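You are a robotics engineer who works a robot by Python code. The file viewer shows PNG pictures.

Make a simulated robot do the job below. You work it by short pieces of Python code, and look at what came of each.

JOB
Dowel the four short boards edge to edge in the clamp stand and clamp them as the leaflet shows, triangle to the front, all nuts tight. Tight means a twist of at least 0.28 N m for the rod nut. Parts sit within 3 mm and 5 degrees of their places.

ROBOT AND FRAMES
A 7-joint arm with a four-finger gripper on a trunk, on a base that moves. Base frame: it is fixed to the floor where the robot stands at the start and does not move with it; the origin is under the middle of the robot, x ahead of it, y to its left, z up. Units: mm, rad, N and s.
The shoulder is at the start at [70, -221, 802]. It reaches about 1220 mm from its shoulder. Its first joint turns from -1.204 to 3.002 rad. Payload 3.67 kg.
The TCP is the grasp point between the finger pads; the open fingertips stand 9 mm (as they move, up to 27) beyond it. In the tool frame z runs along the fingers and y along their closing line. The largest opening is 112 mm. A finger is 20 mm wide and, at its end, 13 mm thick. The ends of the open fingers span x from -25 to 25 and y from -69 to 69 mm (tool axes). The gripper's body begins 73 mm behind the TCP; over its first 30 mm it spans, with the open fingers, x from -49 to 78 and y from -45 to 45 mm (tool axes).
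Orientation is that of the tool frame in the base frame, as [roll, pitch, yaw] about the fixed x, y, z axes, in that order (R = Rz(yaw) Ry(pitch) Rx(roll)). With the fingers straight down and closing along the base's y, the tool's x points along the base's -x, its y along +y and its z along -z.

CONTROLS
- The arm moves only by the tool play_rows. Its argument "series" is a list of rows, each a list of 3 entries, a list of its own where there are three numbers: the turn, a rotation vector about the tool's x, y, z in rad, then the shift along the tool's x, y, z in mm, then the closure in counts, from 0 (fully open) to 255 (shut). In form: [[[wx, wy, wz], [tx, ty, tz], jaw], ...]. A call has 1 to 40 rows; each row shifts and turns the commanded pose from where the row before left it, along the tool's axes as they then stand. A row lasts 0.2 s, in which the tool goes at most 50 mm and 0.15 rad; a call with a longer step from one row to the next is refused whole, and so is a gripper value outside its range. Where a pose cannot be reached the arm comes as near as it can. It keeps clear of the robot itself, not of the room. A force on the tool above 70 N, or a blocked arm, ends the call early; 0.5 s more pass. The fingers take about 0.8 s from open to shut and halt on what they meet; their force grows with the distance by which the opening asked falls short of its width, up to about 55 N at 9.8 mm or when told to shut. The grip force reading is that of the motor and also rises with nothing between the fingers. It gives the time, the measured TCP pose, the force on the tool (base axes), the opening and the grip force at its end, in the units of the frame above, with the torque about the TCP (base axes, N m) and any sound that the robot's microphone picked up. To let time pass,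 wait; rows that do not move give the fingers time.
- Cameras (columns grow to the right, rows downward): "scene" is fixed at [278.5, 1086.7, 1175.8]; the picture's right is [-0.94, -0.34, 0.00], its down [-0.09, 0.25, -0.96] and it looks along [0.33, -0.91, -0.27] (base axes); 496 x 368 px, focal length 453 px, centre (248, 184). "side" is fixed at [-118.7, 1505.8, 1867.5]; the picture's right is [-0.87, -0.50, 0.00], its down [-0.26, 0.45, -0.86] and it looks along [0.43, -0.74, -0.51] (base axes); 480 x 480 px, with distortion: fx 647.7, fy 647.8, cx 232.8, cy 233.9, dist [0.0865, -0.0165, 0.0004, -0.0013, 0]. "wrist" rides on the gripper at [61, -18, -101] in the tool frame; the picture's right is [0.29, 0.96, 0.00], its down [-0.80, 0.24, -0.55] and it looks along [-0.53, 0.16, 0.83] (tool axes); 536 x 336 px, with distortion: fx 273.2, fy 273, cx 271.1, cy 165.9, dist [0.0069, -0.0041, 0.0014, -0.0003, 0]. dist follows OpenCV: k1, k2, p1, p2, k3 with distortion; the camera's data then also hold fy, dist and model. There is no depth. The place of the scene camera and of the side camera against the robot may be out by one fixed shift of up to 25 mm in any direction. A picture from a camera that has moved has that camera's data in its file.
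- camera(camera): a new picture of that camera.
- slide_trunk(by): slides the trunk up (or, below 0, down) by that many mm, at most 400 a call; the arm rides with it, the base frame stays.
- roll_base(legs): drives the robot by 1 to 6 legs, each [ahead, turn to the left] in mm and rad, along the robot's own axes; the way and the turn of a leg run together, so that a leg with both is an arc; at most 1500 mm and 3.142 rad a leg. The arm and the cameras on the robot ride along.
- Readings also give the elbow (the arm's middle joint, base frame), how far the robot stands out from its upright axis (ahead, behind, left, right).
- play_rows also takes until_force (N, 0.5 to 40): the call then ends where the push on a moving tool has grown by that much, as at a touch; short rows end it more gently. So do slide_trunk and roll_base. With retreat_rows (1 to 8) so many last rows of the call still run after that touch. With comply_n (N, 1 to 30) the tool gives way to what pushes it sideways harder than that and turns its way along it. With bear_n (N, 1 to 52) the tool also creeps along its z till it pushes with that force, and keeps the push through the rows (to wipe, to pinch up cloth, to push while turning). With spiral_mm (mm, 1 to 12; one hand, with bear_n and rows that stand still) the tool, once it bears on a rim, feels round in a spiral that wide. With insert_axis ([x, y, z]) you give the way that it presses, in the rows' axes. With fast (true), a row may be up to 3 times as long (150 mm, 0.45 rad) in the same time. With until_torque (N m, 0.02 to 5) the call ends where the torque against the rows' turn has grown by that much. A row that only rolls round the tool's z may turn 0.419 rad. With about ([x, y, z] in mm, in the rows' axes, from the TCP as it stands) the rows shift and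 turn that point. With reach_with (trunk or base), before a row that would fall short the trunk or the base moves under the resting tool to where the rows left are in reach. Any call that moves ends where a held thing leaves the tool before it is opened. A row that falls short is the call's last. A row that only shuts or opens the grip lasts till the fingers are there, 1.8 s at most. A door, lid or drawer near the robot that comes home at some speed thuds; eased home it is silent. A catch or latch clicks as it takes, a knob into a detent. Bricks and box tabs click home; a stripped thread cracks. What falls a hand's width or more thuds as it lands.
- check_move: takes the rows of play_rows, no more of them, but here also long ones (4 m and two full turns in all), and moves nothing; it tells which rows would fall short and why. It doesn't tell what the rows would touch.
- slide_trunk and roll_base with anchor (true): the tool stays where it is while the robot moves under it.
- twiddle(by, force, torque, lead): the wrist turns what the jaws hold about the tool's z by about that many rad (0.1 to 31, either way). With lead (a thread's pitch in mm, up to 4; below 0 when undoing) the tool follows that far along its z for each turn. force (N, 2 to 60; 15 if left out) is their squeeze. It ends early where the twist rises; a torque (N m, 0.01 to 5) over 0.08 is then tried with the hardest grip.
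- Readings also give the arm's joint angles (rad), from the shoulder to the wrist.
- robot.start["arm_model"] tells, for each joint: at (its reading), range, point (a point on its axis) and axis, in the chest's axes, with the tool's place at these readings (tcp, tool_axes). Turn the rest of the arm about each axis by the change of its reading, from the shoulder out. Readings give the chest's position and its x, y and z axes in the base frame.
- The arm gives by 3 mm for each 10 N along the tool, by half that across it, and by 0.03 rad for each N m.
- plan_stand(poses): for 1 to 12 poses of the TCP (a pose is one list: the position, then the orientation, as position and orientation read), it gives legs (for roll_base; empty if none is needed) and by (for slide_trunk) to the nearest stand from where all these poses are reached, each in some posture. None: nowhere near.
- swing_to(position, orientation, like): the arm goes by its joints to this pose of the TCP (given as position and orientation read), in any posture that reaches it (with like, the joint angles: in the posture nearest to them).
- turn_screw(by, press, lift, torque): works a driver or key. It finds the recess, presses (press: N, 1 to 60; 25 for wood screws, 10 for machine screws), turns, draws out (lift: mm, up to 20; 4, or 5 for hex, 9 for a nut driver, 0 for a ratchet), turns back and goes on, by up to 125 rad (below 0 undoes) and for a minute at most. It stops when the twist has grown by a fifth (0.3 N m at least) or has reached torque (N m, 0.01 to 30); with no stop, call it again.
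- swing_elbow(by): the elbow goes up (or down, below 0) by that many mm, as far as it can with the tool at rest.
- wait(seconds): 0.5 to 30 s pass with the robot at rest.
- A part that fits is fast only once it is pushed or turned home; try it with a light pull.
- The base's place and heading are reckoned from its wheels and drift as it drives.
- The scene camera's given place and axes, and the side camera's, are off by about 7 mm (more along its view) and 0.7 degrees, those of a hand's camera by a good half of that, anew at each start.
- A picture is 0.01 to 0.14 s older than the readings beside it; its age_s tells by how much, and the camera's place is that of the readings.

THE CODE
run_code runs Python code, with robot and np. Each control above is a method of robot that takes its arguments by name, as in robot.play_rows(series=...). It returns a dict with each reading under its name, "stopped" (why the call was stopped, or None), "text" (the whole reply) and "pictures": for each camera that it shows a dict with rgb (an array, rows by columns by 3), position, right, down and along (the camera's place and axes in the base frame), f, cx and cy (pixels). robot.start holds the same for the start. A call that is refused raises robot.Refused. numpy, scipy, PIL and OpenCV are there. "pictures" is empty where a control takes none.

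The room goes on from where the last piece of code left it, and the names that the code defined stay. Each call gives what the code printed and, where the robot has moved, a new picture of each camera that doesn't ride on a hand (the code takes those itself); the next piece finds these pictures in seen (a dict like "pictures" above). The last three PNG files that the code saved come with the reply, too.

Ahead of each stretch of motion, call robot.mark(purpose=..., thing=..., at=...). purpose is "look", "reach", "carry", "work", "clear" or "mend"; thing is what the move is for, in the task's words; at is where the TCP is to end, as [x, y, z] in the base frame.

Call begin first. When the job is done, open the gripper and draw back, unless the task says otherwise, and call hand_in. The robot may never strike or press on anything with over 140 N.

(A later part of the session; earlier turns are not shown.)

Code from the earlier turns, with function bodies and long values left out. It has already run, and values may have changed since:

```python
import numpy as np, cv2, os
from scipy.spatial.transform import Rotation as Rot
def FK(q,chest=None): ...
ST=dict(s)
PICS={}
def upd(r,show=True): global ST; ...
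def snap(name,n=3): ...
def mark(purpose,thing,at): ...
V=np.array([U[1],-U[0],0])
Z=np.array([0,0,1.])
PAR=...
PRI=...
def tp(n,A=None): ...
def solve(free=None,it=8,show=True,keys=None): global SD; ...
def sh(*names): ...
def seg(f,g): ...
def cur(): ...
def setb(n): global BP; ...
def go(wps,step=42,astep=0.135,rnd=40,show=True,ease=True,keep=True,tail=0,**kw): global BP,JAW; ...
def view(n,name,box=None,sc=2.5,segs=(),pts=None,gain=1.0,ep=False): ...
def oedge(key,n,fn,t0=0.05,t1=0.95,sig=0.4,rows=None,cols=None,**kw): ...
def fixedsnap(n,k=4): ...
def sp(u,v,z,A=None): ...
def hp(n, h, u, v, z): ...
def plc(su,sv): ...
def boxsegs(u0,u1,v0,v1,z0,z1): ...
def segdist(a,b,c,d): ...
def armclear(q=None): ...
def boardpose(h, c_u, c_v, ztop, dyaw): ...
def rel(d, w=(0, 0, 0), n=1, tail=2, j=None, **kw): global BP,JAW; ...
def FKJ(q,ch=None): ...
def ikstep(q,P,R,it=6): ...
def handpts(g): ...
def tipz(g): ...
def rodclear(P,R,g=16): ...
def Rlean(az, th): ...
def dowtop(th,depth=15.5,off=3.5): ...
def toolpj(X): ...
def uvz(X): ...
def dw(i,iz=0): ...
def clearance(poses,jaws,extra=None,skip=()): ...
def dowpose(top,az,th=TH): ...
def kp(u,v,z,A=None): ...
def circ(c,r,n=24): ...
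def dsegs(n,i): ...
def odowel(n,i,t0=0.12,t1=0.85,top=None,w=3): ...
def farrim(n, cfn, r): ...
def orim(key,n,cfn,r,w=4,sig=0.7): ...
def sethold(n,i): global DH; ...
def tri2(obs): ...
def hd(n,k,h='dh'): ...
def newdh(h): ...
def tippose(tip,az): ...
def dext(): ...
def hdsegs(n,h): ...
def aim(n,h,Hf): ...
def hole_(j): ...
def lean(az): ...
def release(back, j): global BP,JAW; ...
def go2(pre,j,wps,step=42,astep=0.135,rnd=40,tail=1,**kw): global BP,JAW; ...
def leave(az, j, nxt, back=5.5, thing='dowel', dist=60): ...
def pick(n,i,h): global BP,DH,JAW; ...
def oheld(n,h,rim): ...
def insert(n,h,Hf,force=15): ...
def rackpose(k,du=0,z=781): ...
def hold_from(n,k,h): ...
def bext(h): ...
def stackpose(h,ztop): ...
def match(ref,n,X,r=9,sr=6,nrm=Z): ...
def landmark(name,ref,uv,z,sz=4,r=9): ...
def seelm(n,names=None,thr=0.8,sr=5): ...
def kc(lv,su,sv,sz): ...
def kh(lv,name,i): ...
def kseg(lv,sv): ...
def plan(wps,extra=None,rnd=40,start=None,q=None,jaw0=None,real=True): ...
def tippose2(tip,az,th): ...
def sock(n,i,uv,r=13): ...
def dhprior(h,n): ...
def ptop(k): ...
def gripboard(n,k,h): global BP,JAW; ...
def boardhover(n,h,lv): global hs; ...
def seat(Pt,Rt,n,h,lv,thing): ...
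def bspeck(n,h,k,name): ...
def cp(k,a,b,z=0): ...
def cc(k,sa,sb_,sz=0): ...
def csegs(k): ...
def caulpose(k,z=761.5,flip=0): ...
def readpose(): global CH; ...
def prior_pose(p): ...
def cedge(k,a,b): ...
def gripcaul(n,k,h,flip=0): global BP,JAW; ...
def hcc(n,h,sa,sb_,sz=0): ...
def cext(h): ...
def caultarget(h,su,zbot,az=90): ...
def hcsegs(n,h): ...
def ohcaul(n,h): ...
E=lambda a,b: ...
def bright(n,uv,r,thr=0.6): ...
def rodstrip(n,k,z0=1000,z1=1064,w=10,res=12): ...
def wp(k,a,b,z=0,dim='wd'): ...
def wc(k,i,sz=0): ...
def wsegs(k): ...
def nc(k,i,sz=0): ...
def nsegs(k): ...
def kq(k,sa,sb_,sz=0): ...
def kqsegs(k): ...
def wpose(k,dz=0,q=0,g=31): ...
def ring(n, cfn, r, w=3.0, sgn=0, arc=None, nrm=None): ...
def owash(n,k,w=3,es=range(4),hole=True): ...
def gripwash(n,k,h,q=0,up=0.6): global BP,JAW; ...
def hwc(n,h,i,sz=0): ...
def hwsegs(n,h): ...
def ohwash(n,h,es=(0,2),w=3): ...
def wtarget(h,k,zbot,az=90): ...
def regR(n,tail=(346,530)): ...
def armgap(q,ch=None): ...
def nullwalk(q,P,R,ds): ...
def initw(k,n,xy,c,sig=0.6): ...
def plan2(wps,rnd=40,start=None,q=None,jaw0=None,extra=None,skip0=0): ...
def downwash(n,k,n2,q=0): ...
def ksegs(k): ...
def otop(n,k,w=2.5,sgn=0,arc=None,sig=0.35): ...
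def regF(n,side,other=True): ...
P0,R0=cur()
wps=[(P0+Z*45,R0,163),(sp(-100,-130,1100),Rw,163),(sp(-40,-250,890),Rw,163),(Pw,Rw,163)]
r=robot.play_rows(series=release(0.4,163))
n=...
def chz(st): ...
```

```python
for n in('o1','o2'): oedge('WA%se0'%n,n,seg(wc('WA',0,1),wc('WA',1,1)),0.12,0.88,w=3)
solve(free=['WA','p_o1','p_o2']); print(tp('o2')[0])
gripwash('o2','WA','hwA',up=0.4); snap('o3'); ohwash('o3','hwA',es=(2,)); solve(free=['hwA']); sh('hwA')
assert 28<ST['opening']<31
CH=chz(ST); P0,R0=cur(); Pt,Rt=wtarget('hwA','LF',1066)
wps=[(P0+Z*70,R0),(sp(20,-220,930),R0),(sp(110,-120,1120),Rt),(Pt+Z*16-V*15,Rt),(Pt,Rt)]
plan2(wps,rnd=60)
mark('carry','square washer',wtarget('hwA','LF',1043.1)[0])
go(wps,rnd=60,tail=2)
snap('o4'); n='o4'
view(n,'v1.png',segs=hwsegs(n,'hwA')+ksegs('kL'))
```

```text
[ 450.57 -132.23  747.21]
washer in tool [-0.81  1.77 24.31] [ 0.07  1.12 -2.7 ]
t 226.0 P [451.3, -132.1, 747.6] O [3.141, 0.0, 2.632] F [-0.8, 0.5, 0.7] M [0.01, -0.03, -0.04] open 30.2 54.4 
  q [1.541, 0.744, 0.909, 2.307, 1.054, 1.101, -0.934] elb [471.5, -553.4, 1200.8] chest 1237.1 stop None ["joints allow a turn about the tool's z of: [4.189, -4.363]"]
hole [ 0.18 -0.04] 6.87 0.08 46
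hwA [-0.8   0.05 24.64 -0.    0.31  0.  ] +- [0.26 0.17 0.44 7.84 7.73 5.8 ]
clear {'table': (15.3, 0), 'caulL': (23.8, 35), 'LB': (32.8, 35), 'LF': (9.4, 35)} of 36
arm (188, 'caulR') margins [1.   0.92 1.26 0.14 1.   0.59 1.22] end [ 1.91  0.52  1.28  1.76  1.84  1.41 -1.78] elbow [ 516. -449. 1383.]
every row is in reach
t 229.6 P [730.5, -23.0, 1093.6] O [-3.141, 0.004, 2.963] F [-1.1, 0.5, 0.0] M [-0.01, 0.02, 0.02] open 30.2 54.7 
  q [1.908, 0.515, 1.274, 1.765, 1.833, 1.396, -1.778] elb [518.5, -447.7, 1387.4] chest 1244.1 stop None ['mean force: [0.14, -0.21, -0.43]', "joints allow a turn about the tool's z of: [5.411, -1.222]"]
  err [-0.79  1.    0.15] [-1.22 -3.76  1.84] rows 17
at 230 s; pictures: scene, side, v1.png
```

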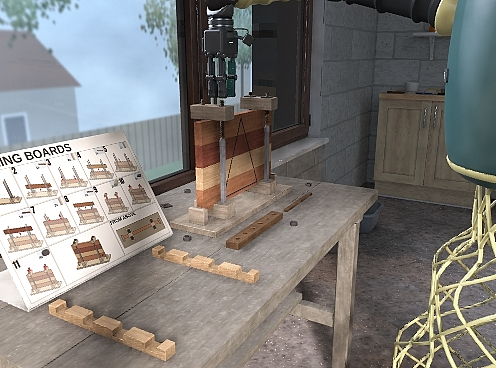

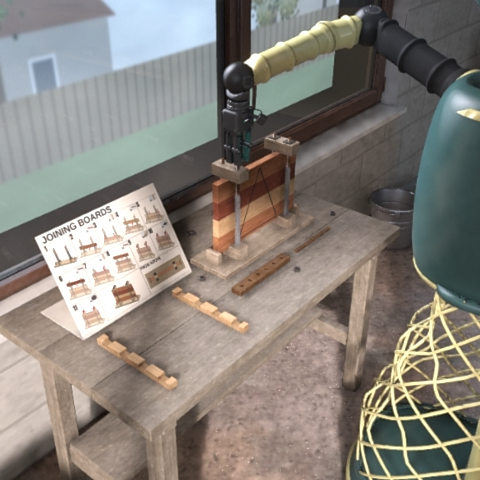

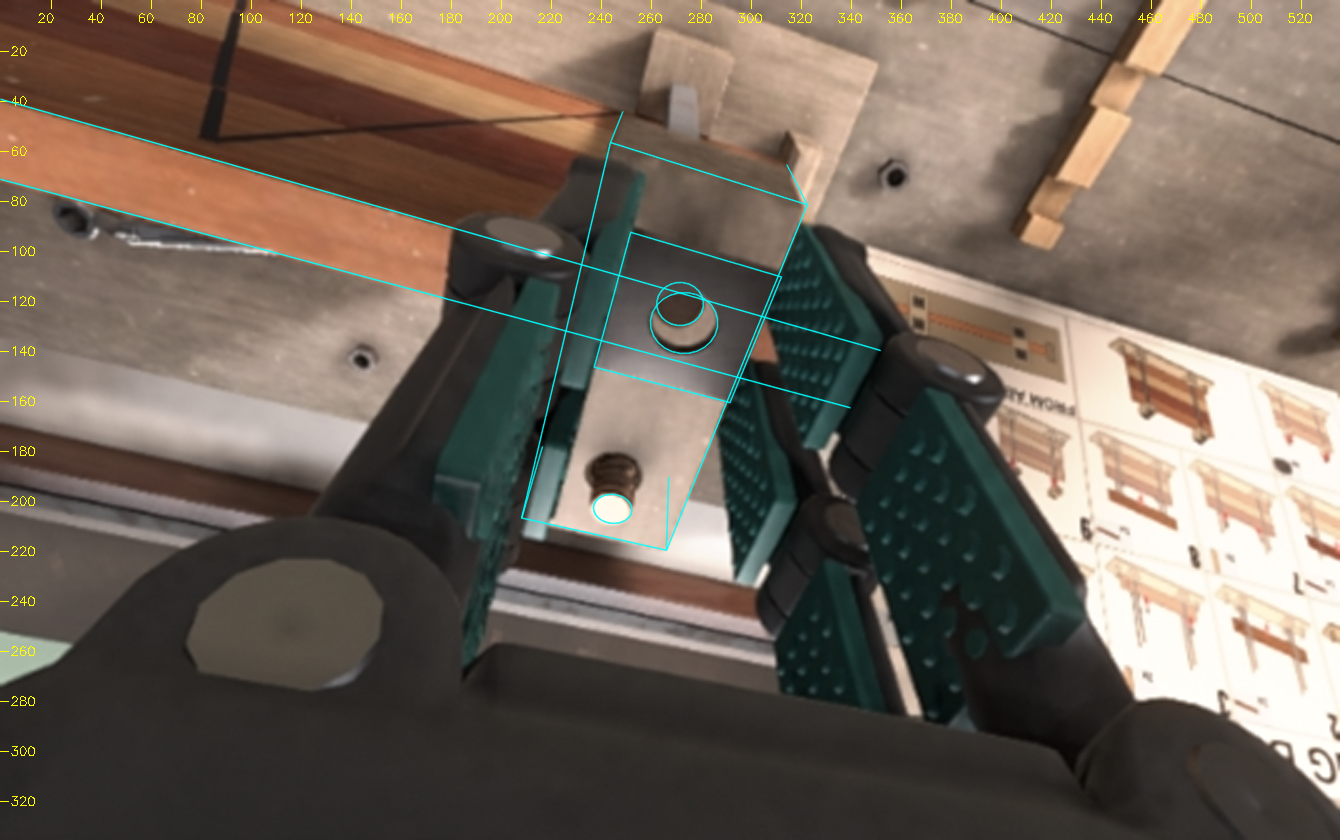

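```python
n='o4'
def regFL(n):
    oedge(n+'e1',n,kseg(3,1),0.02,0.98,cols=(110,174),w=4); oedge(n+'e2',n,kseg(3,-1),0.02,0.98,cols=(6,174),w=4)
    otop(n,'LB',sgn=-1)
regFL(n); otop(n,'LF',sgn=1,arc=(-70,60),w=2.5)
solve(free=['p_o4','tLF','tLB']); sh('p_o4'); print(uvz(PAR['tLF']),uvz(PAR['tLB']))
P,R=tp(n); Pt,Rt=wtarget('hwA','LF',1066); print(uvz(P)-uvz(Pt),Rot.from_matrix(R@Rt.T).as_rotvec()*1e3)
view(n,'v1.png',box=(205,45,330,225),sc=6,segs=hwsegs(n,'hwA')+ksegs('kL'),ep=True,gain=1.3)
```

```text
LB [-0.92  0.36] 5.15 0.09 48
LF [-0.83  1.02] 4.88 0.02 36
p_o4 [-0.3   0.41 -0.09 -0.09 -0.2   0.33] +- [0.29 0.2  0.46 1.26 1.26 1.11]
[ 129.65  -30.47 1058.93] [ 129.76   29.87 1058.9 ]
[ 0.97 -1.36  0.1 ] [-1.61 -3.17  2.13]
at 230 s; pictures: v1.png
```

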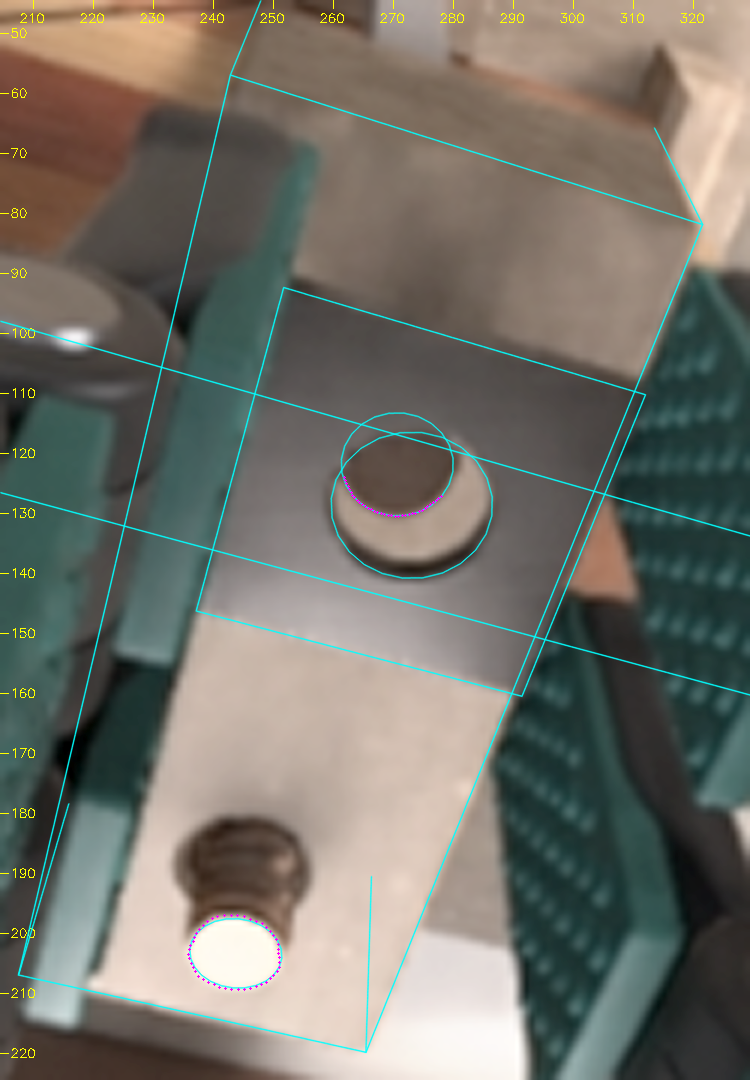

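```python
setb('o4'); Pa,Rt=wtarget('hwA','LF',1060.8)
r=go([(Pa+Z*2.5,Rt),(Pa,Rt)],step=3,rnd=0,ease=False,tail=1)
snap('o5'); n='o5'; regFL(n); solve(free=['p_o5']); otop(n,'LF',sgn=1,arc=(-80,70),w=1.5); solve(free=['p_o5'])
W=hp(n,'hwA',0,0,-3.2)(PAR); d=PAR['tLF']-W; d[2]=0; print('washer',uvz(W),'trim',d)
view(n,'v2.png',box=(235,85,315,165),sc=8,segs=hwsegs(n,'hwA')+ksegs('kL'),ep=True,gain=1.3)
assert np.linalg.norm(d)<1.6
setb(n); P,R=cur()
r=go([(P+d-Z*0.5,R),(P+d-Z*(W[2]-1043.4),R)],step=3.5,until_force=3,rnd=0)
snap('o6'); n='o6'; print(uvz(hp(n,'hwA',0,0,-3.2)(PAR)))
view(n,'v1.png',box=(205,45,350,245),sc=5,segs=hwsegs(n,'hwA')+ksegs('kL'),gain=1.3)
```

```text
t 230.3 P [732.3, -22.3, 1088.5] O [-3.139, 0.004, 2.961] F [0.1, -0.8, -1.0] M [-0.01, 0.02, -0.02] open 30.2 54.9 
  q [1.902, 0.513, 1.271, 1.761, 1.827, 1.393, -1.78] elb [518.1, -447.4, 1385.3] chest 1244.1 stop None ["joints allow a turn about the tool's z of: [5.411, -1.222]"]
  err [0.98 1.2  0.28] [-3.15 -3.65  0.99] rows 3
LB [-0.2   0.51] 5.16 0.08 48
LF [ 0.2  -0.42] 5.26 0.05 36
washer [ 130.33  -29.58 1060.78] trim [-0.99 -0.51  0.  ]
t 231.5 P [729.2, -24.1, 1087.1] O [3.141, 0.003, 2.963] F [-0.3, 0.1, 0.9] M [-0.03, -0.04, 0.05] open 30.2 55.1 
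  q [1.901, 0.518, 1.269, 1.77, 1.826, 1.389, -1.778] elb [516.3, -448.8, 1387.3] chest 1244.1 stop stopped in row 3: the force on the tool changed by as much as was asked; the commanded pose now lies on the row's line, as far along as the tool got ["joints allow a turn about the tool's z of: [5.411, -1.222]", "stopped in row 3: the force on the tool changed by as much as was asked; the commanded pose now lies on the row's line, as far along as the tool got"]
  err [-2.01 -0.47 15.76] [1.78 0.42 2.11] rows 8
[ 128.52  -32.06 1058.8 ]
at 231 s; pictures: scene, side, v2.png, v1.png
```

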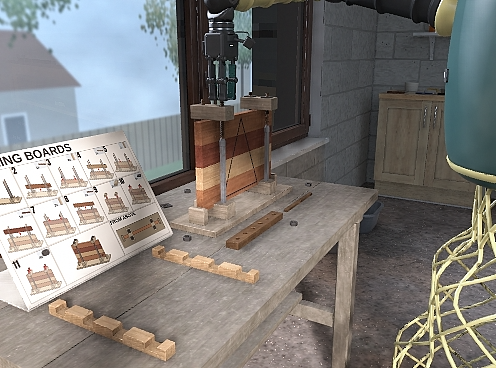

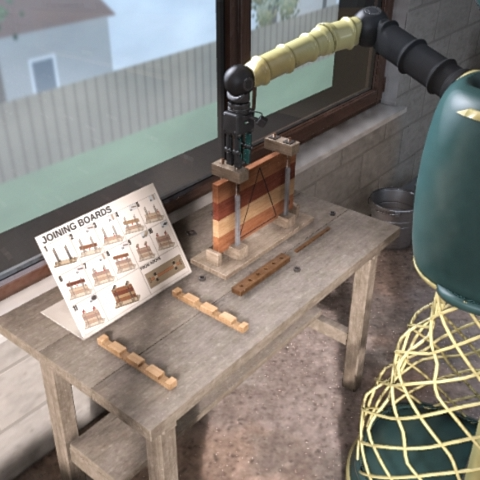

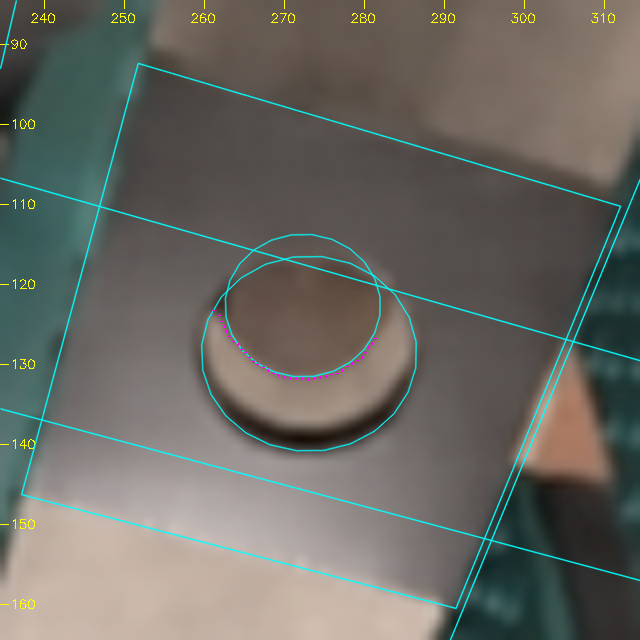

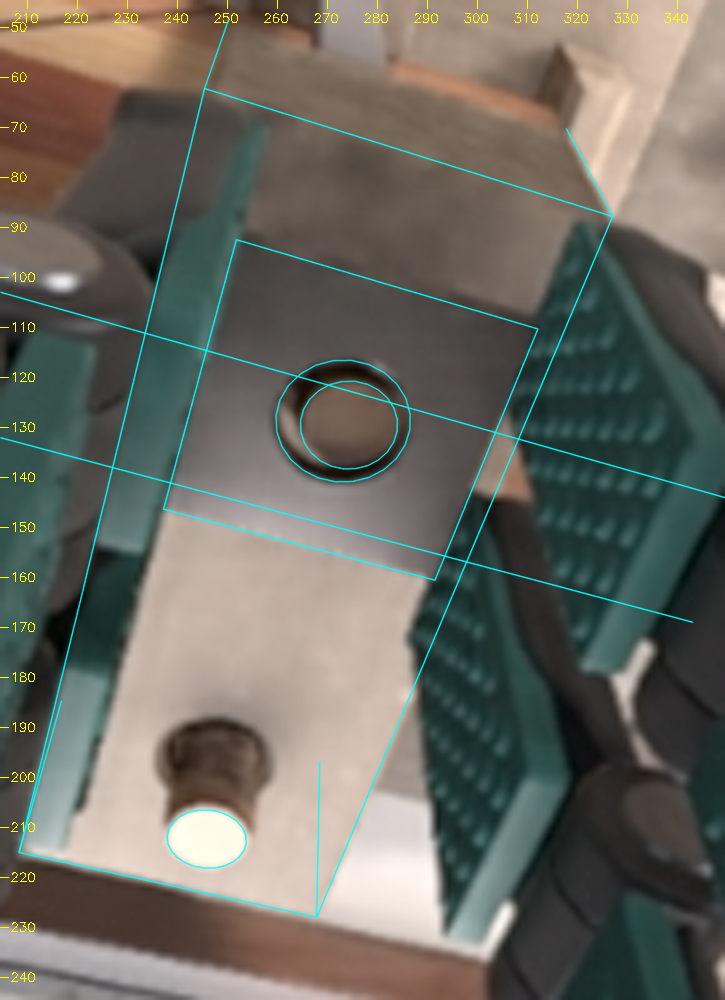

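```python
n='o6'; regFL(n); solve(free=['p_o6']); otop(n,'LF',sgn=-1,w=1.5); solve(free=['p_o6'])
W=hp(n,'hwA',0,0,-3.2)(PAR); d=PAR['tLF']-W; d[2]=0; print('washer',uvz(W),'trim',d)
assert np.linalg.norm(d)<2.6
setb(n); P,R=cur(); d*=0.85
r=go([(P+d+Z*0.3,R),(P+d-Z*1.8,R)],step=1.2,rnd=0,ease=False,until_force=3)
if not r['stopped']: r=go([(P+d-Z*(W[2]-1043.4),R)],step=3.5,until_force=3)
snap('o7'); n='o7'; print(uvz(hp(n,'hwA',0,0,-3.2)(PAR)))
view(n,'v1.png',box=(205,45,350,245),sc=5,segs=hwsegs(n,'hwA')+ksegs('kL'),gain=1.3)
```

```text
LB [ 0.14 -0.38] 5.11 0.08 48
LF [-0.03  0.03] 4.84 0.06 41
washer [ 128.5   -31.89 1058.98] trim [1.6  0.87 0.  ]
t 232.5 P [731.9, -23.6, 1083.9] O [3.141, 0.004, 2.962] F [0.1, 0.3, 0.6] M [0.01, 0.02, 0.02] open 30.2 54.5 
  q [1.899, 0.515, 1.267, 1.765, 1.824, 1.388, -1.78] elb [518.2, -449.6, 1383.5] chest 1244.1 stop None ["joints allow a turn about the tool's z of: [5.411, -1.222]"]
  err [ 0.56  0.14 -0.55] [-0.31 -0.69  0.22] rows 4
t 234.0 P [731.0, -23.3, 1072.5] O [3.141, 0.003, 2.963] F [-0.7, -0.4, 1.0] M [0.01, 0.03, -0.01] open 30.2 54.7 
  q [1.887, 0.515, 1.258, 1.768, 1.81, 1.372, -1.777] elb [520.6, -444.9, 1376.6] chest 1244.2 stop None ["joints allow a turn about the tool's z of: [5.411, -1.222]"]
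  err [0.34 0.15 1.23] [ 0.65 -0.96  0.77] rows 6
[ 129.2   -30.37 1044.27]
at 234 s; pictures: scene, side, v1.png
```

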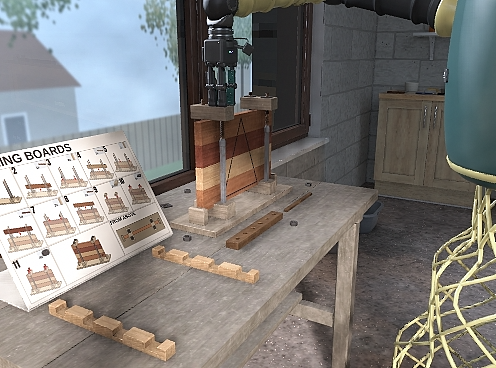

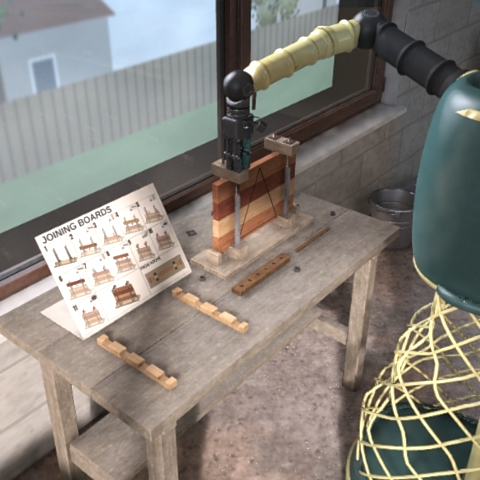

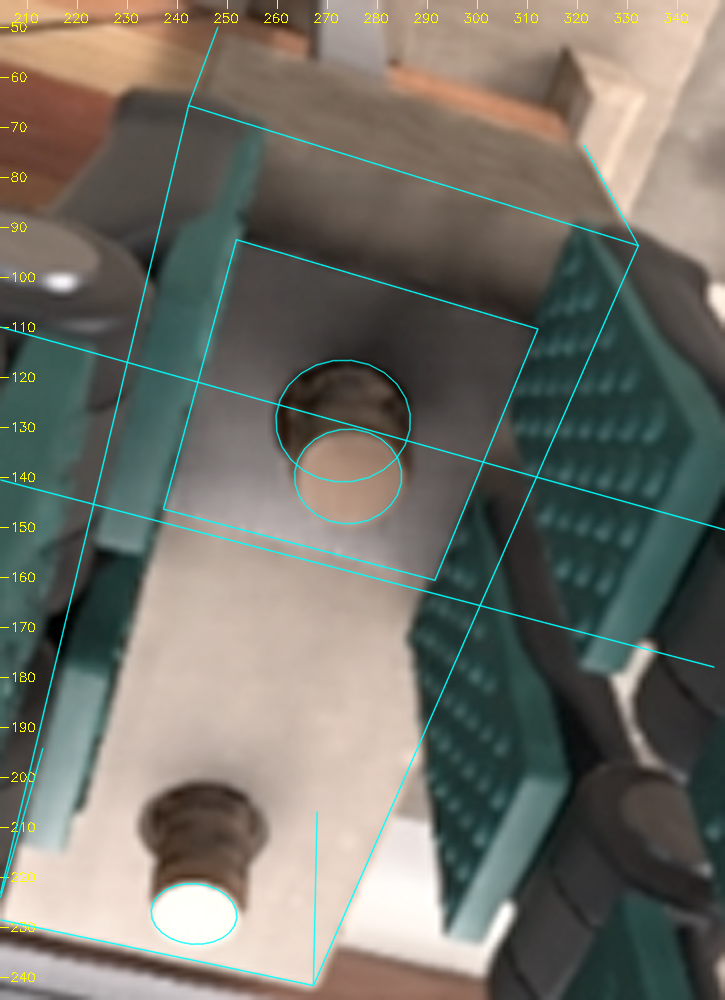

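```python
CH=chz(ST); P0,R0=cur(); P1=P0+Z*50
q=ikstep(np.array(ST['joint angles']),P1,R0,5); z0=FKJ(q)[2][3][2]
Pw,Rw=wpose('WC',45); print(uvz(Pw),z0)
wpsC=[(sp(110,150,1115),Rw,163),(Pw+Z*200,Rw,163),(Pw,Rw,163)]
for i in range(26):
    if i in(6,9,12,15,18,21,24):
        print('--- elbow up',round(FKJ(q)[2][3][2]-z0),q)
        plan2(wpsC+[(Pw-Z*44,Rw,163)],start=(P1,R0),q=q,jaw0=163,rnd=60)
    q=nullwalk(q,P1,R0,0.1)
```

```text
[100.9  200.9  791.16] 1401.883948932167
--- elbow up 113 [ 2.2   0.4   0.93  1.75  2.11  1.16 -1.91]
clear {'table': (1.2, 36), 'LB': (34.7, 5), 'LF': (36.7, 1)} of 37
arm (89, 'RB') margins [0.78 0.57 1.64 0.79 0.65 0.77 1.09] end [ 1.56  0.17  0.79  0.88  2.12  0.99 -1.91] elbow [ 587. -283. 1215.]
--- elbow up 160 [ 2.31  0.31  0.77  1.75  2.26  1.05 -2.  ]
clear {'table': (1.2, 36), 'LB': (34.7, 5), 'LF': (36.7, 1)} of 37
arm (96, 'caulL') margins [0.67 0.52 1.8  0.79 0.48 0.85 1.01] end [ 1.61  0.11  0.63  0.88  2.31  0.93 -1.97] elbow [ 590. -259. 1236.]
--- elbow up 198 [ 2.39  0.21  0.63  1.75  2.43  0.95 -2.12]
clear {'table': (1.2, 36), 'LB': (34.7, 5), 'LF': (36.7, 1)} of 37
arm (90, 'caulL') margins [0.59 0.46 1.94 0.79 0.3  0.92 0.89] end [ 1.65  0.06  0.47  0.88  2.5   0.88 -2.04] elbow [ 591. -234. 1252.]
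--- elbow up 225 [ 2.46  0.11  0.51  1.75  2.62  0.87 -2.26]
clear {'table': (1.2, 36), 'LB': (34.7, 5), 'LF': (36.7, 1)} of 37
arm (83, 'caulL') margins [0.52 0.4  2.07 0.79 0.11 0.97 0.76] end [ 1.67 -0.01  0.33  0.88  2.7   0.84 -2.12] elbow [ 591. -207. 1263.]
--- elbow up 242 [ 2.51  0.    0.4   1.75  2.82  0.82 -2.41]
clear {'table': (1.2, 36), 'LB': (34.7, 5), 'LF': (36.7, 1)} of 37
arm (75, 'caulL') margins [ 0.47  0.33  2.18  0.79 -0.09  1.    0.61] end [ 1.69 -0.07  0.18  0.88  2.9   0.82 -2.21] elbow [ 589. -179. 1270.]
--- elbow up 251 [ 2.55 -0.1   0.3   1.75  3.02  0.79 -2.57]
clear {'table': (1.2, 36), 'LB': (34.7, 5), 'LF': (36.7, 1)} of 37
arm (68, 'caulL') margins [ 0.44  0.27  2.28  0.79 -0.28  1.01  0.45] end [ 1.7  -0.13  0.04  0.88  3.1   0.81 -2.3 ] elbow [ 586. -152. 1273.]
--- elbow up 252 [ 2.56 -0.14  0.27  1.75  3.09  0.79 -2.63]
clear {'table': (1.2, 36), 'LB': (34.7, 5), 'LF': (36.7, 1)} of 37
arm (65, 'caulL') margins [ 0.43  0.24  2.31  0.79 -0.34  1.01  0.39] end [ 1.7  -0.15 -0.    0.88  3.17  0.81 -2.33] elbow [ 585. -143. 1273.]
at 234 s; pictures: none, as the robot has not moved
```

```python
mark('clear','square washer',P1)
go2(release(0.3,163),163,[(P1,R0,163)],tail=0)
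snap('o8')
mark('reach','square washer',wpose('WC')[0])
r=robot.swing_elbow(by=195); upd(r); BP=None; CH=chz(ST)
plan2(wpsC+[(Pw-Z*44,Rw,163)],rnd=60)
view('o8','v1.png',segs=ksegs('kL'))
```

```text
t 235.6 P [732.7, -22.3, 1121.6] O [3.141, 0.001, 2.963] F [-0.5, 0.1, 0.2] M [-0.01, 0.03, -0.02] open 39.6 0.1 
  q [1.936, 0.517, 1.286, 1.751, 1.866, 1.422, -1.794] elb [512.3, -448.6, 1402.2] chest 1244.1 stop None ["joints allow a turn about the tool's z of: [5.411, -1.222]"]
  err [ 1.51  0.41 -0.03] [ 1.7   1.51 -0.56] rows 5
t 237.7 P [733.4, -23.6, 1119.7] O [-3.141, 0.001, 2.962] F [0.1, 0.8, -0.5] M [-0.02, 0.03, -0.02] open 39.6 0.1 
  q [2.382, 0.223, 0.644, 1.751, 2.416, 0.958, -2.11] elb [444.4, -316.2, 1595.8] chest 1244.3 stop None []
clear {'table': (1.2, 36), 'LB': (34.2, 5), 'LF': (36.0, 1)} of 37
arm (90, 'caulL') margins [0.6  0.46 1.93 0.8  0.32 0.91 0.9 ] end [ 1.64  0.06  0.49  0.88  2.48  0.89 -2.03] elbow [ 591. -237. 1250.]
every row is in reach
at 238 s; pictures: scene, side, v1.png
```

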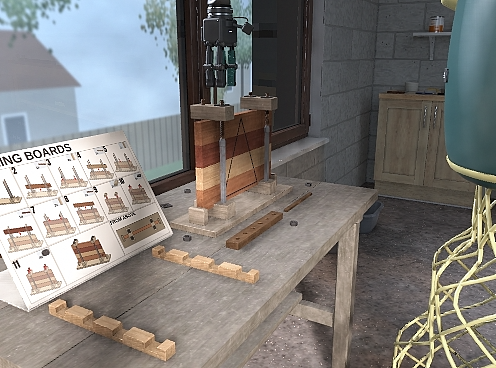

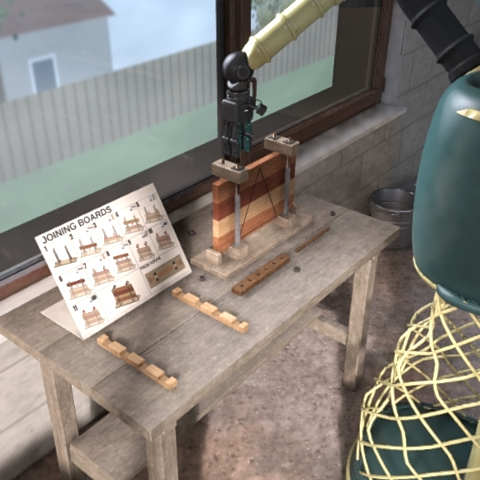

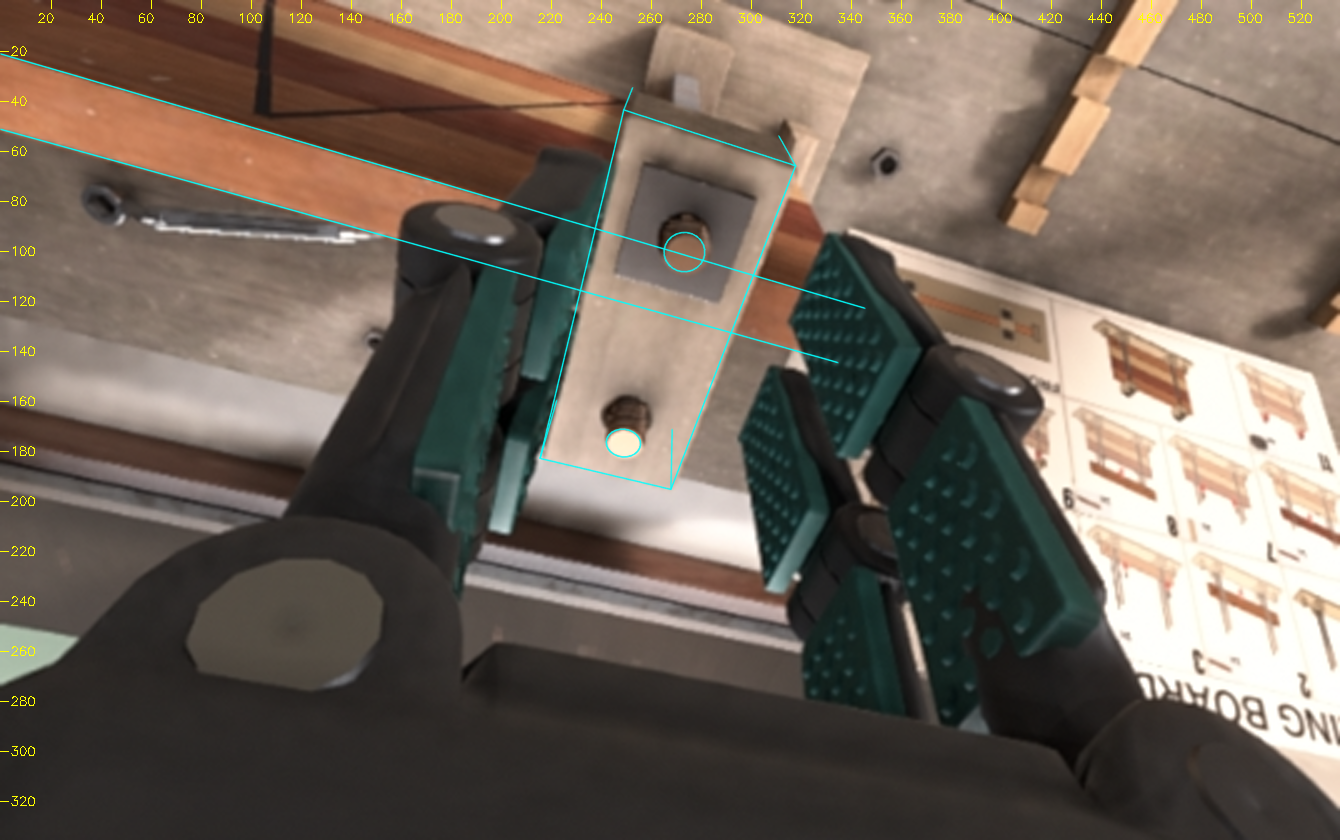

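```python
go([(sp(110,150,1115),Rw,163),(Pw+Z*230,Rw,163),(Pw+Z*130,Rw,163)],rnd=60); CH=chz(ST)
q=ikstep(np.array(ST['joint angles']),Pw-Z*44,Rw,8); g=armgap(q); print(g)
assert g[0]>70
BP=(Pw+Z*130,Rw)
go([(Pw,Rw,163)],tail=1); CH=chz(ST); print(armgap(np.array(ST['joint angles'])))
snap('p1'); fixedsnap('p1'); n='p1'
view(n,'v1.png',segs=wsegs('WC'))
```

```text
t 240.3 P [952.3, -94.9, 921.5] O [3.137, -0.004, 2.462] F [0.3, -0.3, -0.7] M [-0.02, -0.04, 0.02] open 39.6 0.0 
  q [1.881, 0.14, 0.569, 1.072, 2.436, 1.0, -1.965] elb [570.4, -274.6, 1378.9] chest 1249.1 stop None ["joints allow a turn about the tool's z of: [5.061, -1.222]"]
  err [-2.31 -1.43 -0.03] [4.94 0.71 0.04] rows 11
(93, 'caulL')
t 241.9 P [951.7, -93.8, 792.5] O [3.137, -0.004, 2.462] F [0.6, -0.8, 0.0] M [0.02, -0.03, 0.01] open 39.6 0.1 
  q [1.691, 0.101, 0.553, 0.948, 2.41, 0.911, -1.986] elb [592.8, -253.1, 1285.5] chest 1254.8 stop None ["joints allow a turn about the tool's z of: [5.061, -1.047]"]
  err [-2.4   0.22  1.5 ] [5.33 0.18 1.6 ] rows 7
(103, 'caulL')
at 242 s; pictures: scene, side, v1.png
```

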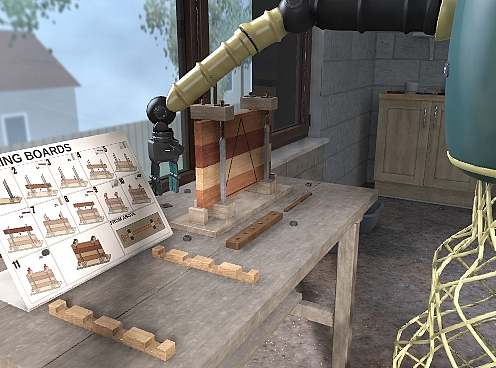

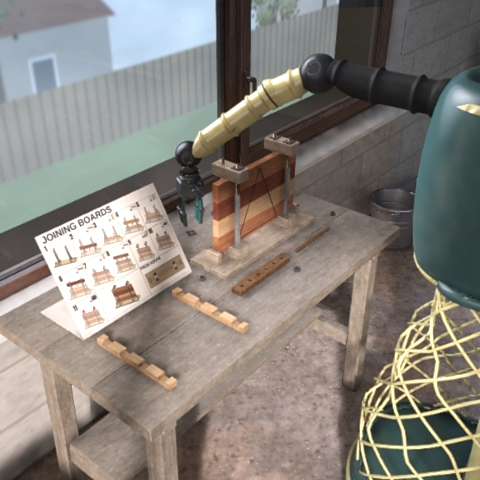

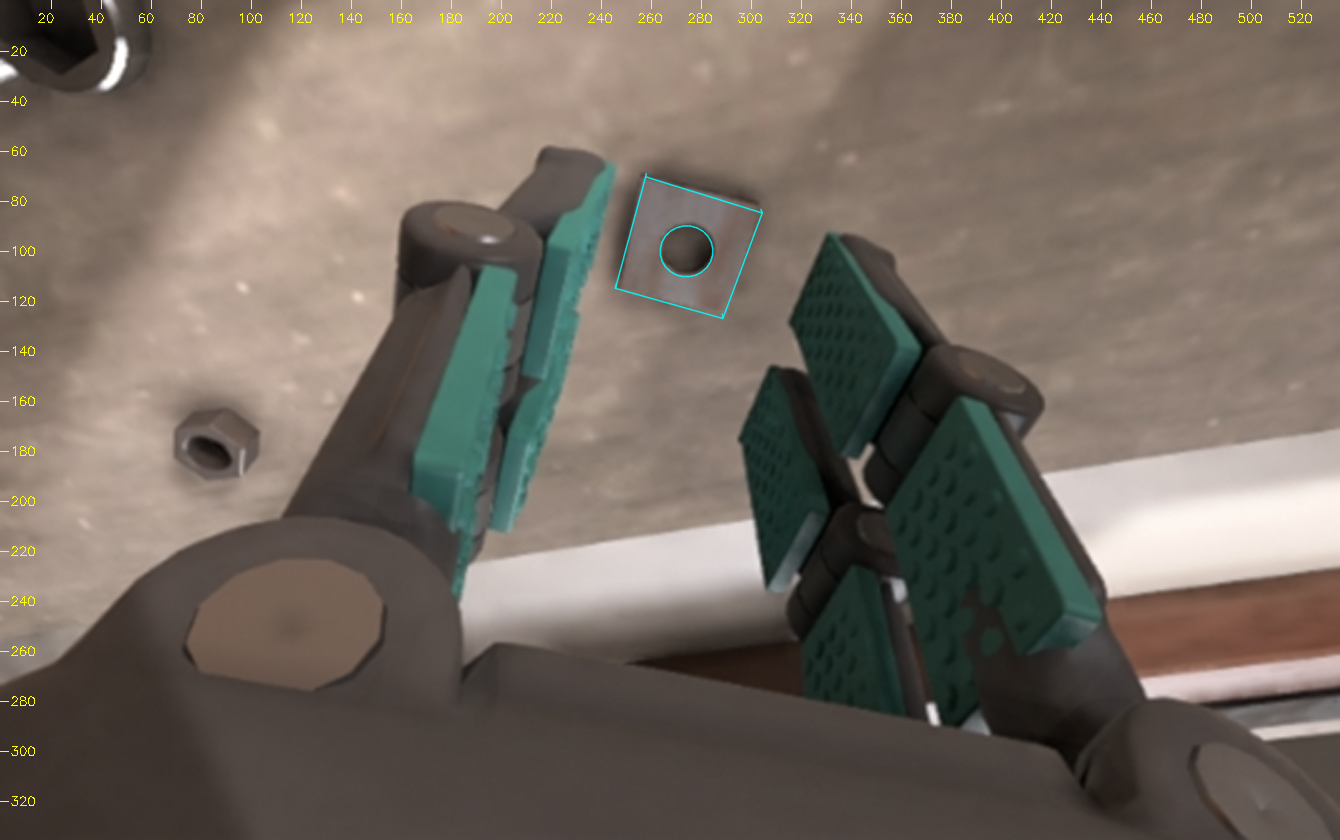

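```python
n='p1'
def owash2(n,k,w=3):
    owash(n,k,w,es=(1,2,3))
owash2(n,'WC',w=3); solve(free=['WC','p_p1']); sh('WC','p_p1'); print(tp(n)[0])
view(n,'v2.png',box=(235,55,320,140),sc=8,segs=wsegs('WC'),ep=True,gain=1.3)
def downwash(n,k,n2,q=0):
    setb(n); P,R=wpose(k,1.7,q,g=41)
    go([(P+Z*4,R,163)],step=25,show=False)
    r=go([(P-Z*2.5,R,163)],step=1.7,ease=False,until_force=2.5)
    snap(n2); owash2(n2,k,w=4); solve(free=[k,'p_'+n,'p_'+n2]); print(tp(n2)[0],P)
    view(n2,'v1.png',box=(180,40,400,260),sc=4,segs=wsegs(k))
downwash('p1','WC','p2'); CH=chz(ST); print(armgap(np.array(ST['joint angles'])))
view('p1','v3.png',box=(60,150,115,205),sc=16,gain=1.3)
```

```text
hole [ 0.29 -1.  ] 6.77 0.06 48
WC [ 954.12  -93.13 2535.8 ] +- [ 0.64  0.61 14.88]
p_p1 [ 0.01 -0.01  0.49  0.05 -0.03 -0.01] +- [0.59 0.59 0.53 1.3  1.3  1.3 ]
[952.39 -93.62 792.54]
t 244.3 P [953.2, -93.9, 747.1] O [-3.139, 0.0, 2.533] F [0.1, -0.4, 1.7] M [0.01, -0.05, 0.0] open 39.6 0.1 
  q [1.607, 0.089, 0.576, 0.869, 2.375, 0.909, -2.063] elb [589.9, -250.2, 1243.5] chest 1254.8 stop stopped in row 4: the force on the tool changed by as much as was asked; the commanded pose now lies on the row's line, as far along as the tool got ["joints allow a turn about the tool's z of: [5.236, -1.047]", "stopped in row 4: the force on the tool changed by as much as was asked; the commanded pose now lies on the row's line, as far along as the tool got"]
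  err [-0.64  0.13  2.2 ] [-1.18  1.27 -2.99] rows 4
hole [ 0.02 -0.26] 6.84 0.06 48
[953.73 -93.24 747.38] [954.12 -93.13 747.36]
(92, 'caulL')
at 244 s; pictures: scene, side, v2.png, v1.png, v3.png
```

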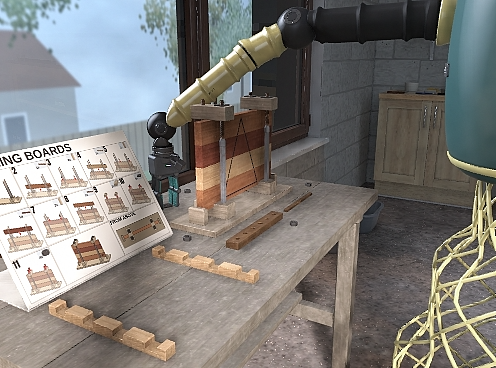

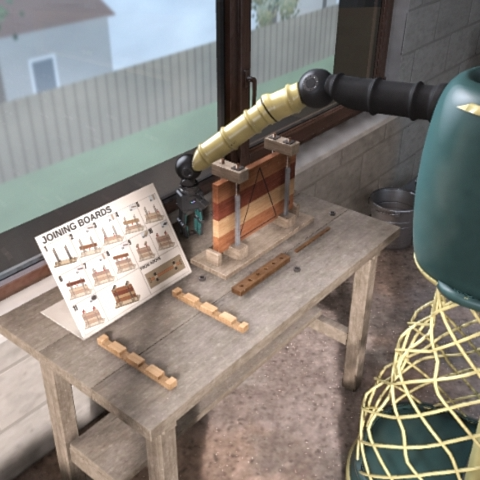

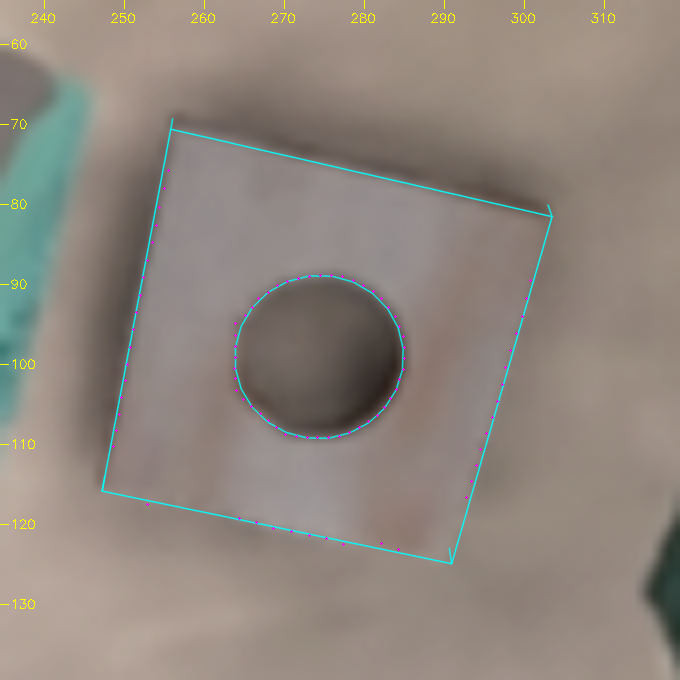

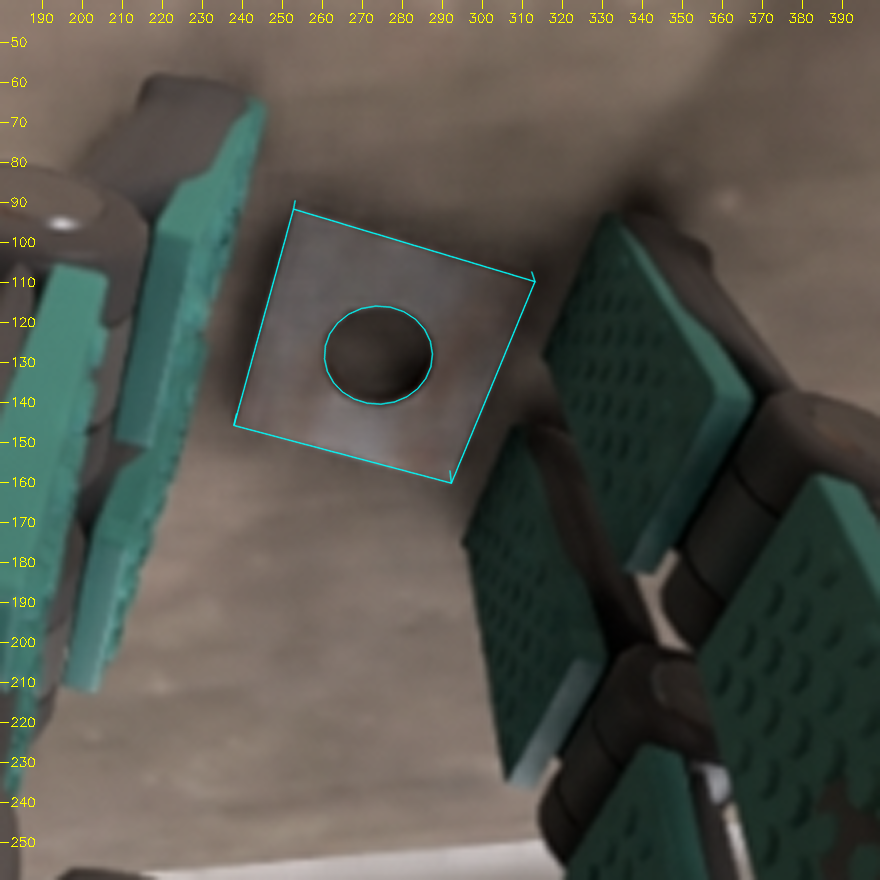

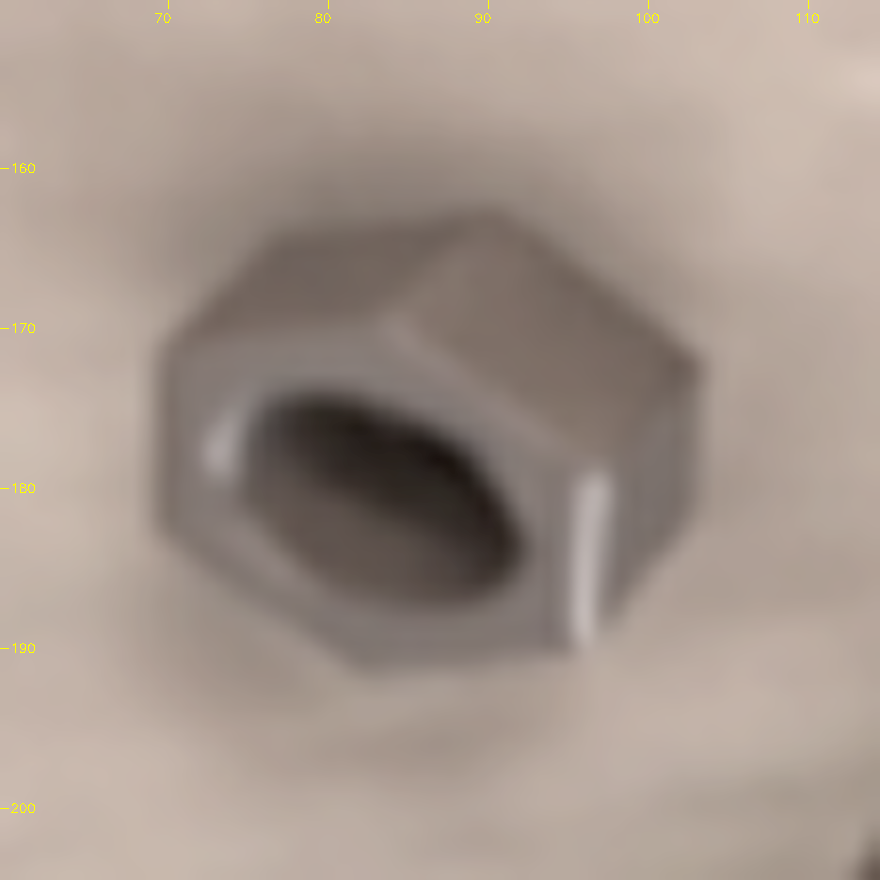

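```python
gripwash('p2','WC','hwC',up=0.6); snap('p3'); ohwash('p3','hwC',es=(2,)); solve(free=['hwC']); sh('hwC')
assert 28<ST['opening']<31
CH=chz(ST); P0,R0=cur(); Pt,Rt=wtarget('hwC','LB',1071)
wps=[(P0+Z*200,R0),(sp(115,150,1130),Rt),(Pt+Z*36,Rt),(Pt,Rt)]
plan2(wps,rnd=40)
mark('carry','square washer',wtarget('hwC','LB',1043.1)[0])
go(wps,rnd=40,tail=1)
snap('p4'); n='p4'
view(n,'v1.png',segs=hwsegs(n,'hwC')+ksegs('kL'))
```

```text
washer in tool [-0.35  0.42 24.47] [-1.84 -0.5   2.75]
t 245.5 P [953.0, -93.5, 747.5] O [-3.138, 0.006, 2.532] F [0.0, 0.7, 2.0] M [0.06, 0.02, 0.02] open 29.8 54.3 
  q [1.611, 0.087, 0.572, 0.874, 2.37, 0.906, -2.056] elb [593.0, -247.9, 1246.5] chest 1254.8 stop None ["joints allow a turn about the tool's z of: [5.236, -1.047]"]
hole [-0.34  0.58] 6.9 0.05 48
hwC [-0.62 -0.05 25.03 -0.77 -0.14  0.75] +- [0.26 0.17 0.44 7.85 7.74 5.8 ]
clear {'table': (15.7, 0), 'caulL': (29.2, 35), 'LB': (14.7, 35), 'LF': (32.7, 35)} of 36
arm (96, 'caulL') margins [0.69 0.5  1.85 0.86 0.46 0.83 0.67] end [ 2.25  0.25  0.69  1.61  2.34  1.02 -2.14] elbow [ 485. -325. 1552.]
every row is in reach
t 249.2 P [790.7, -33.7, 1098.6] O [-3.139, -0.007, 2.961] F [0.9, -0.9, -0.7] M [0.04, 0.01, -0.02] open 29.8 54.3 
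  q [2.246, 0.243, 0.686, 1.604, 2.34, 1.019, -2.138] elb [484.7, -325.7, 1552.3] chest 1254.9 stop None ["joints allow a turn about the tool's z of: [5.411, -1.047]"]
  err [-0.1   0.12 -0.79] [-1.39  5.57 -0.51] rows 16
at 249 s; pictures: scene, side, v1.png
```

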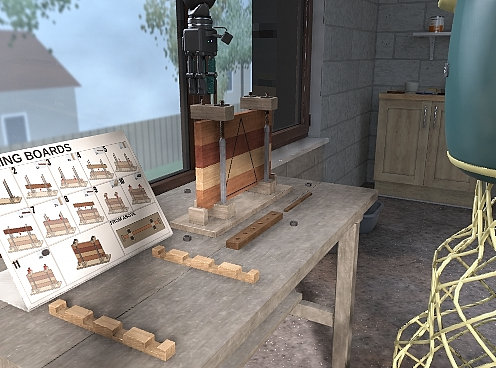

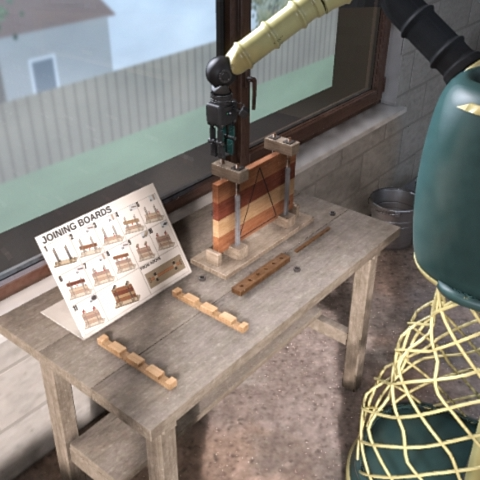

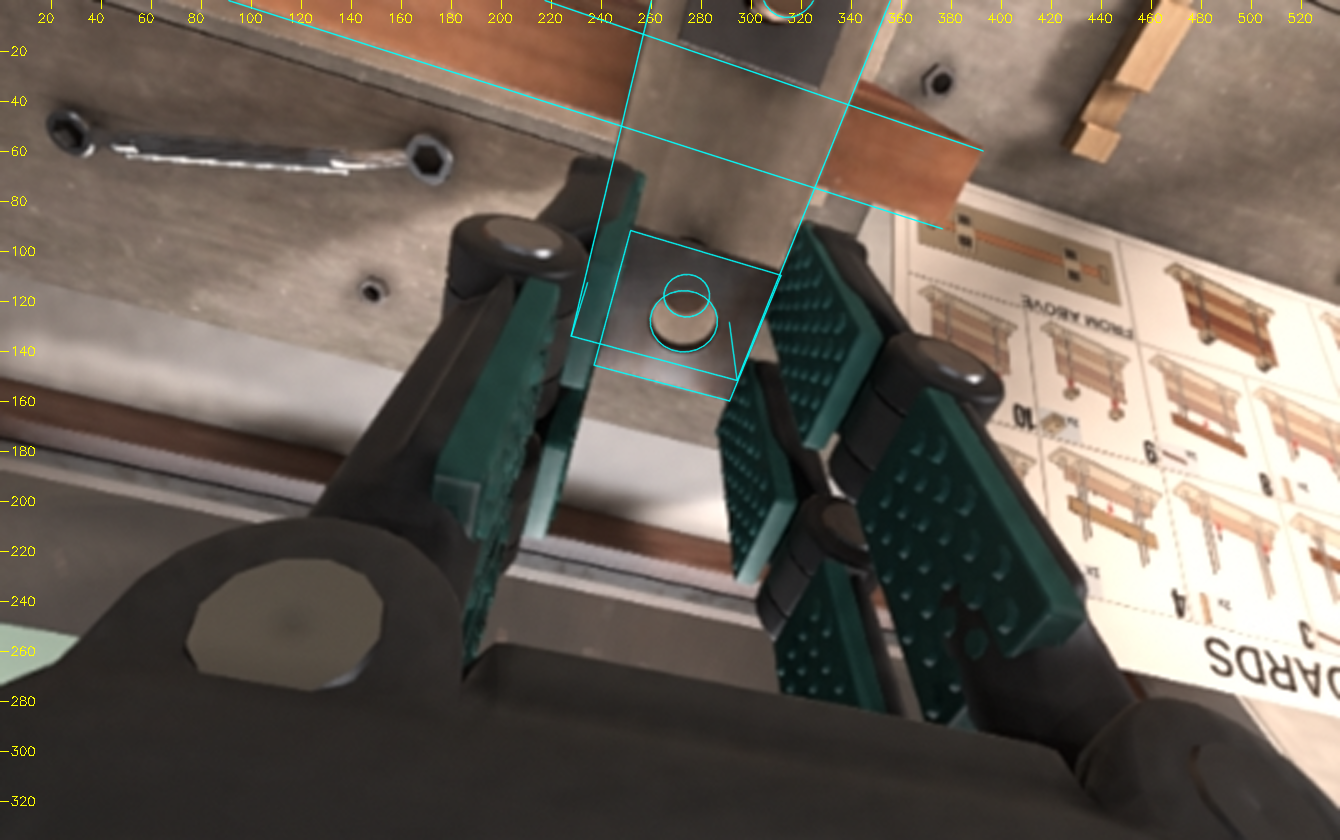

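```python
n='p4'
def regBL(n):
    oedge(n+'e1',n,kseg(3,1),0.02,0.98,cols=(110,243),w=4); oedge(n+'e1b',n,kseg(3,1),0.002,0.98,cols=(331,372),w=4)
    oedge(n+'e2b',n,kseg(3,-1),0.002,0.98,cols=(346,386),w=4); oedge(n+'e2',n,kseg(3,-1),0.02,0.98,cols=(224,254),w=4)
    oedge(n+'e3',n,seg(kc(3,1,1,0),kc(3,1,-1,0)),0.1,0.9,w=4)
regBL(n); solve(free=['p_p4']); otop(n,'LB',sgn=1,arc=(-60,45),w=2.5)
solve(free=['p_p4','tLB']); sh('p_p4'); print(uvz(PAR['tLB']))
P,R=tp(n); Pt,Rt=wtarget('hwC','LB',1071); print(uvz(P)-uvz(Pt),Rot.from_matrix(R@Rt.T).as_rotvec()*1e3, uvz(hp(n,'hwC',0,0,-3.2)(PAR)))
view(n,'v1.png',box=(215,0,400,170),sc=6,segs=hwsegs(n,'hwC')+ksegs('kL'),ep=True,gain=1.3)
```

```text
res p4e2b (np.float64(0.28), np.float64(0.97))
LB [-0.93  0.06] 4.99 0.04 36
  res p4e2b (np.float64(0.27), np.float64(0.98))
p_p4 [ 0.54  0.    0.35 -0.44 -0.31 -1.14] +- [0.16 0.2  0.42 1.22 1.26 0.96]
[ 129.71   29.92 1058.87]
[-0.58  0.24 -0.51] [-2.09  5.17 -2.4 ] [ 129.04   30.03 1070.49]
at 249 s; pictures: v1.png
```

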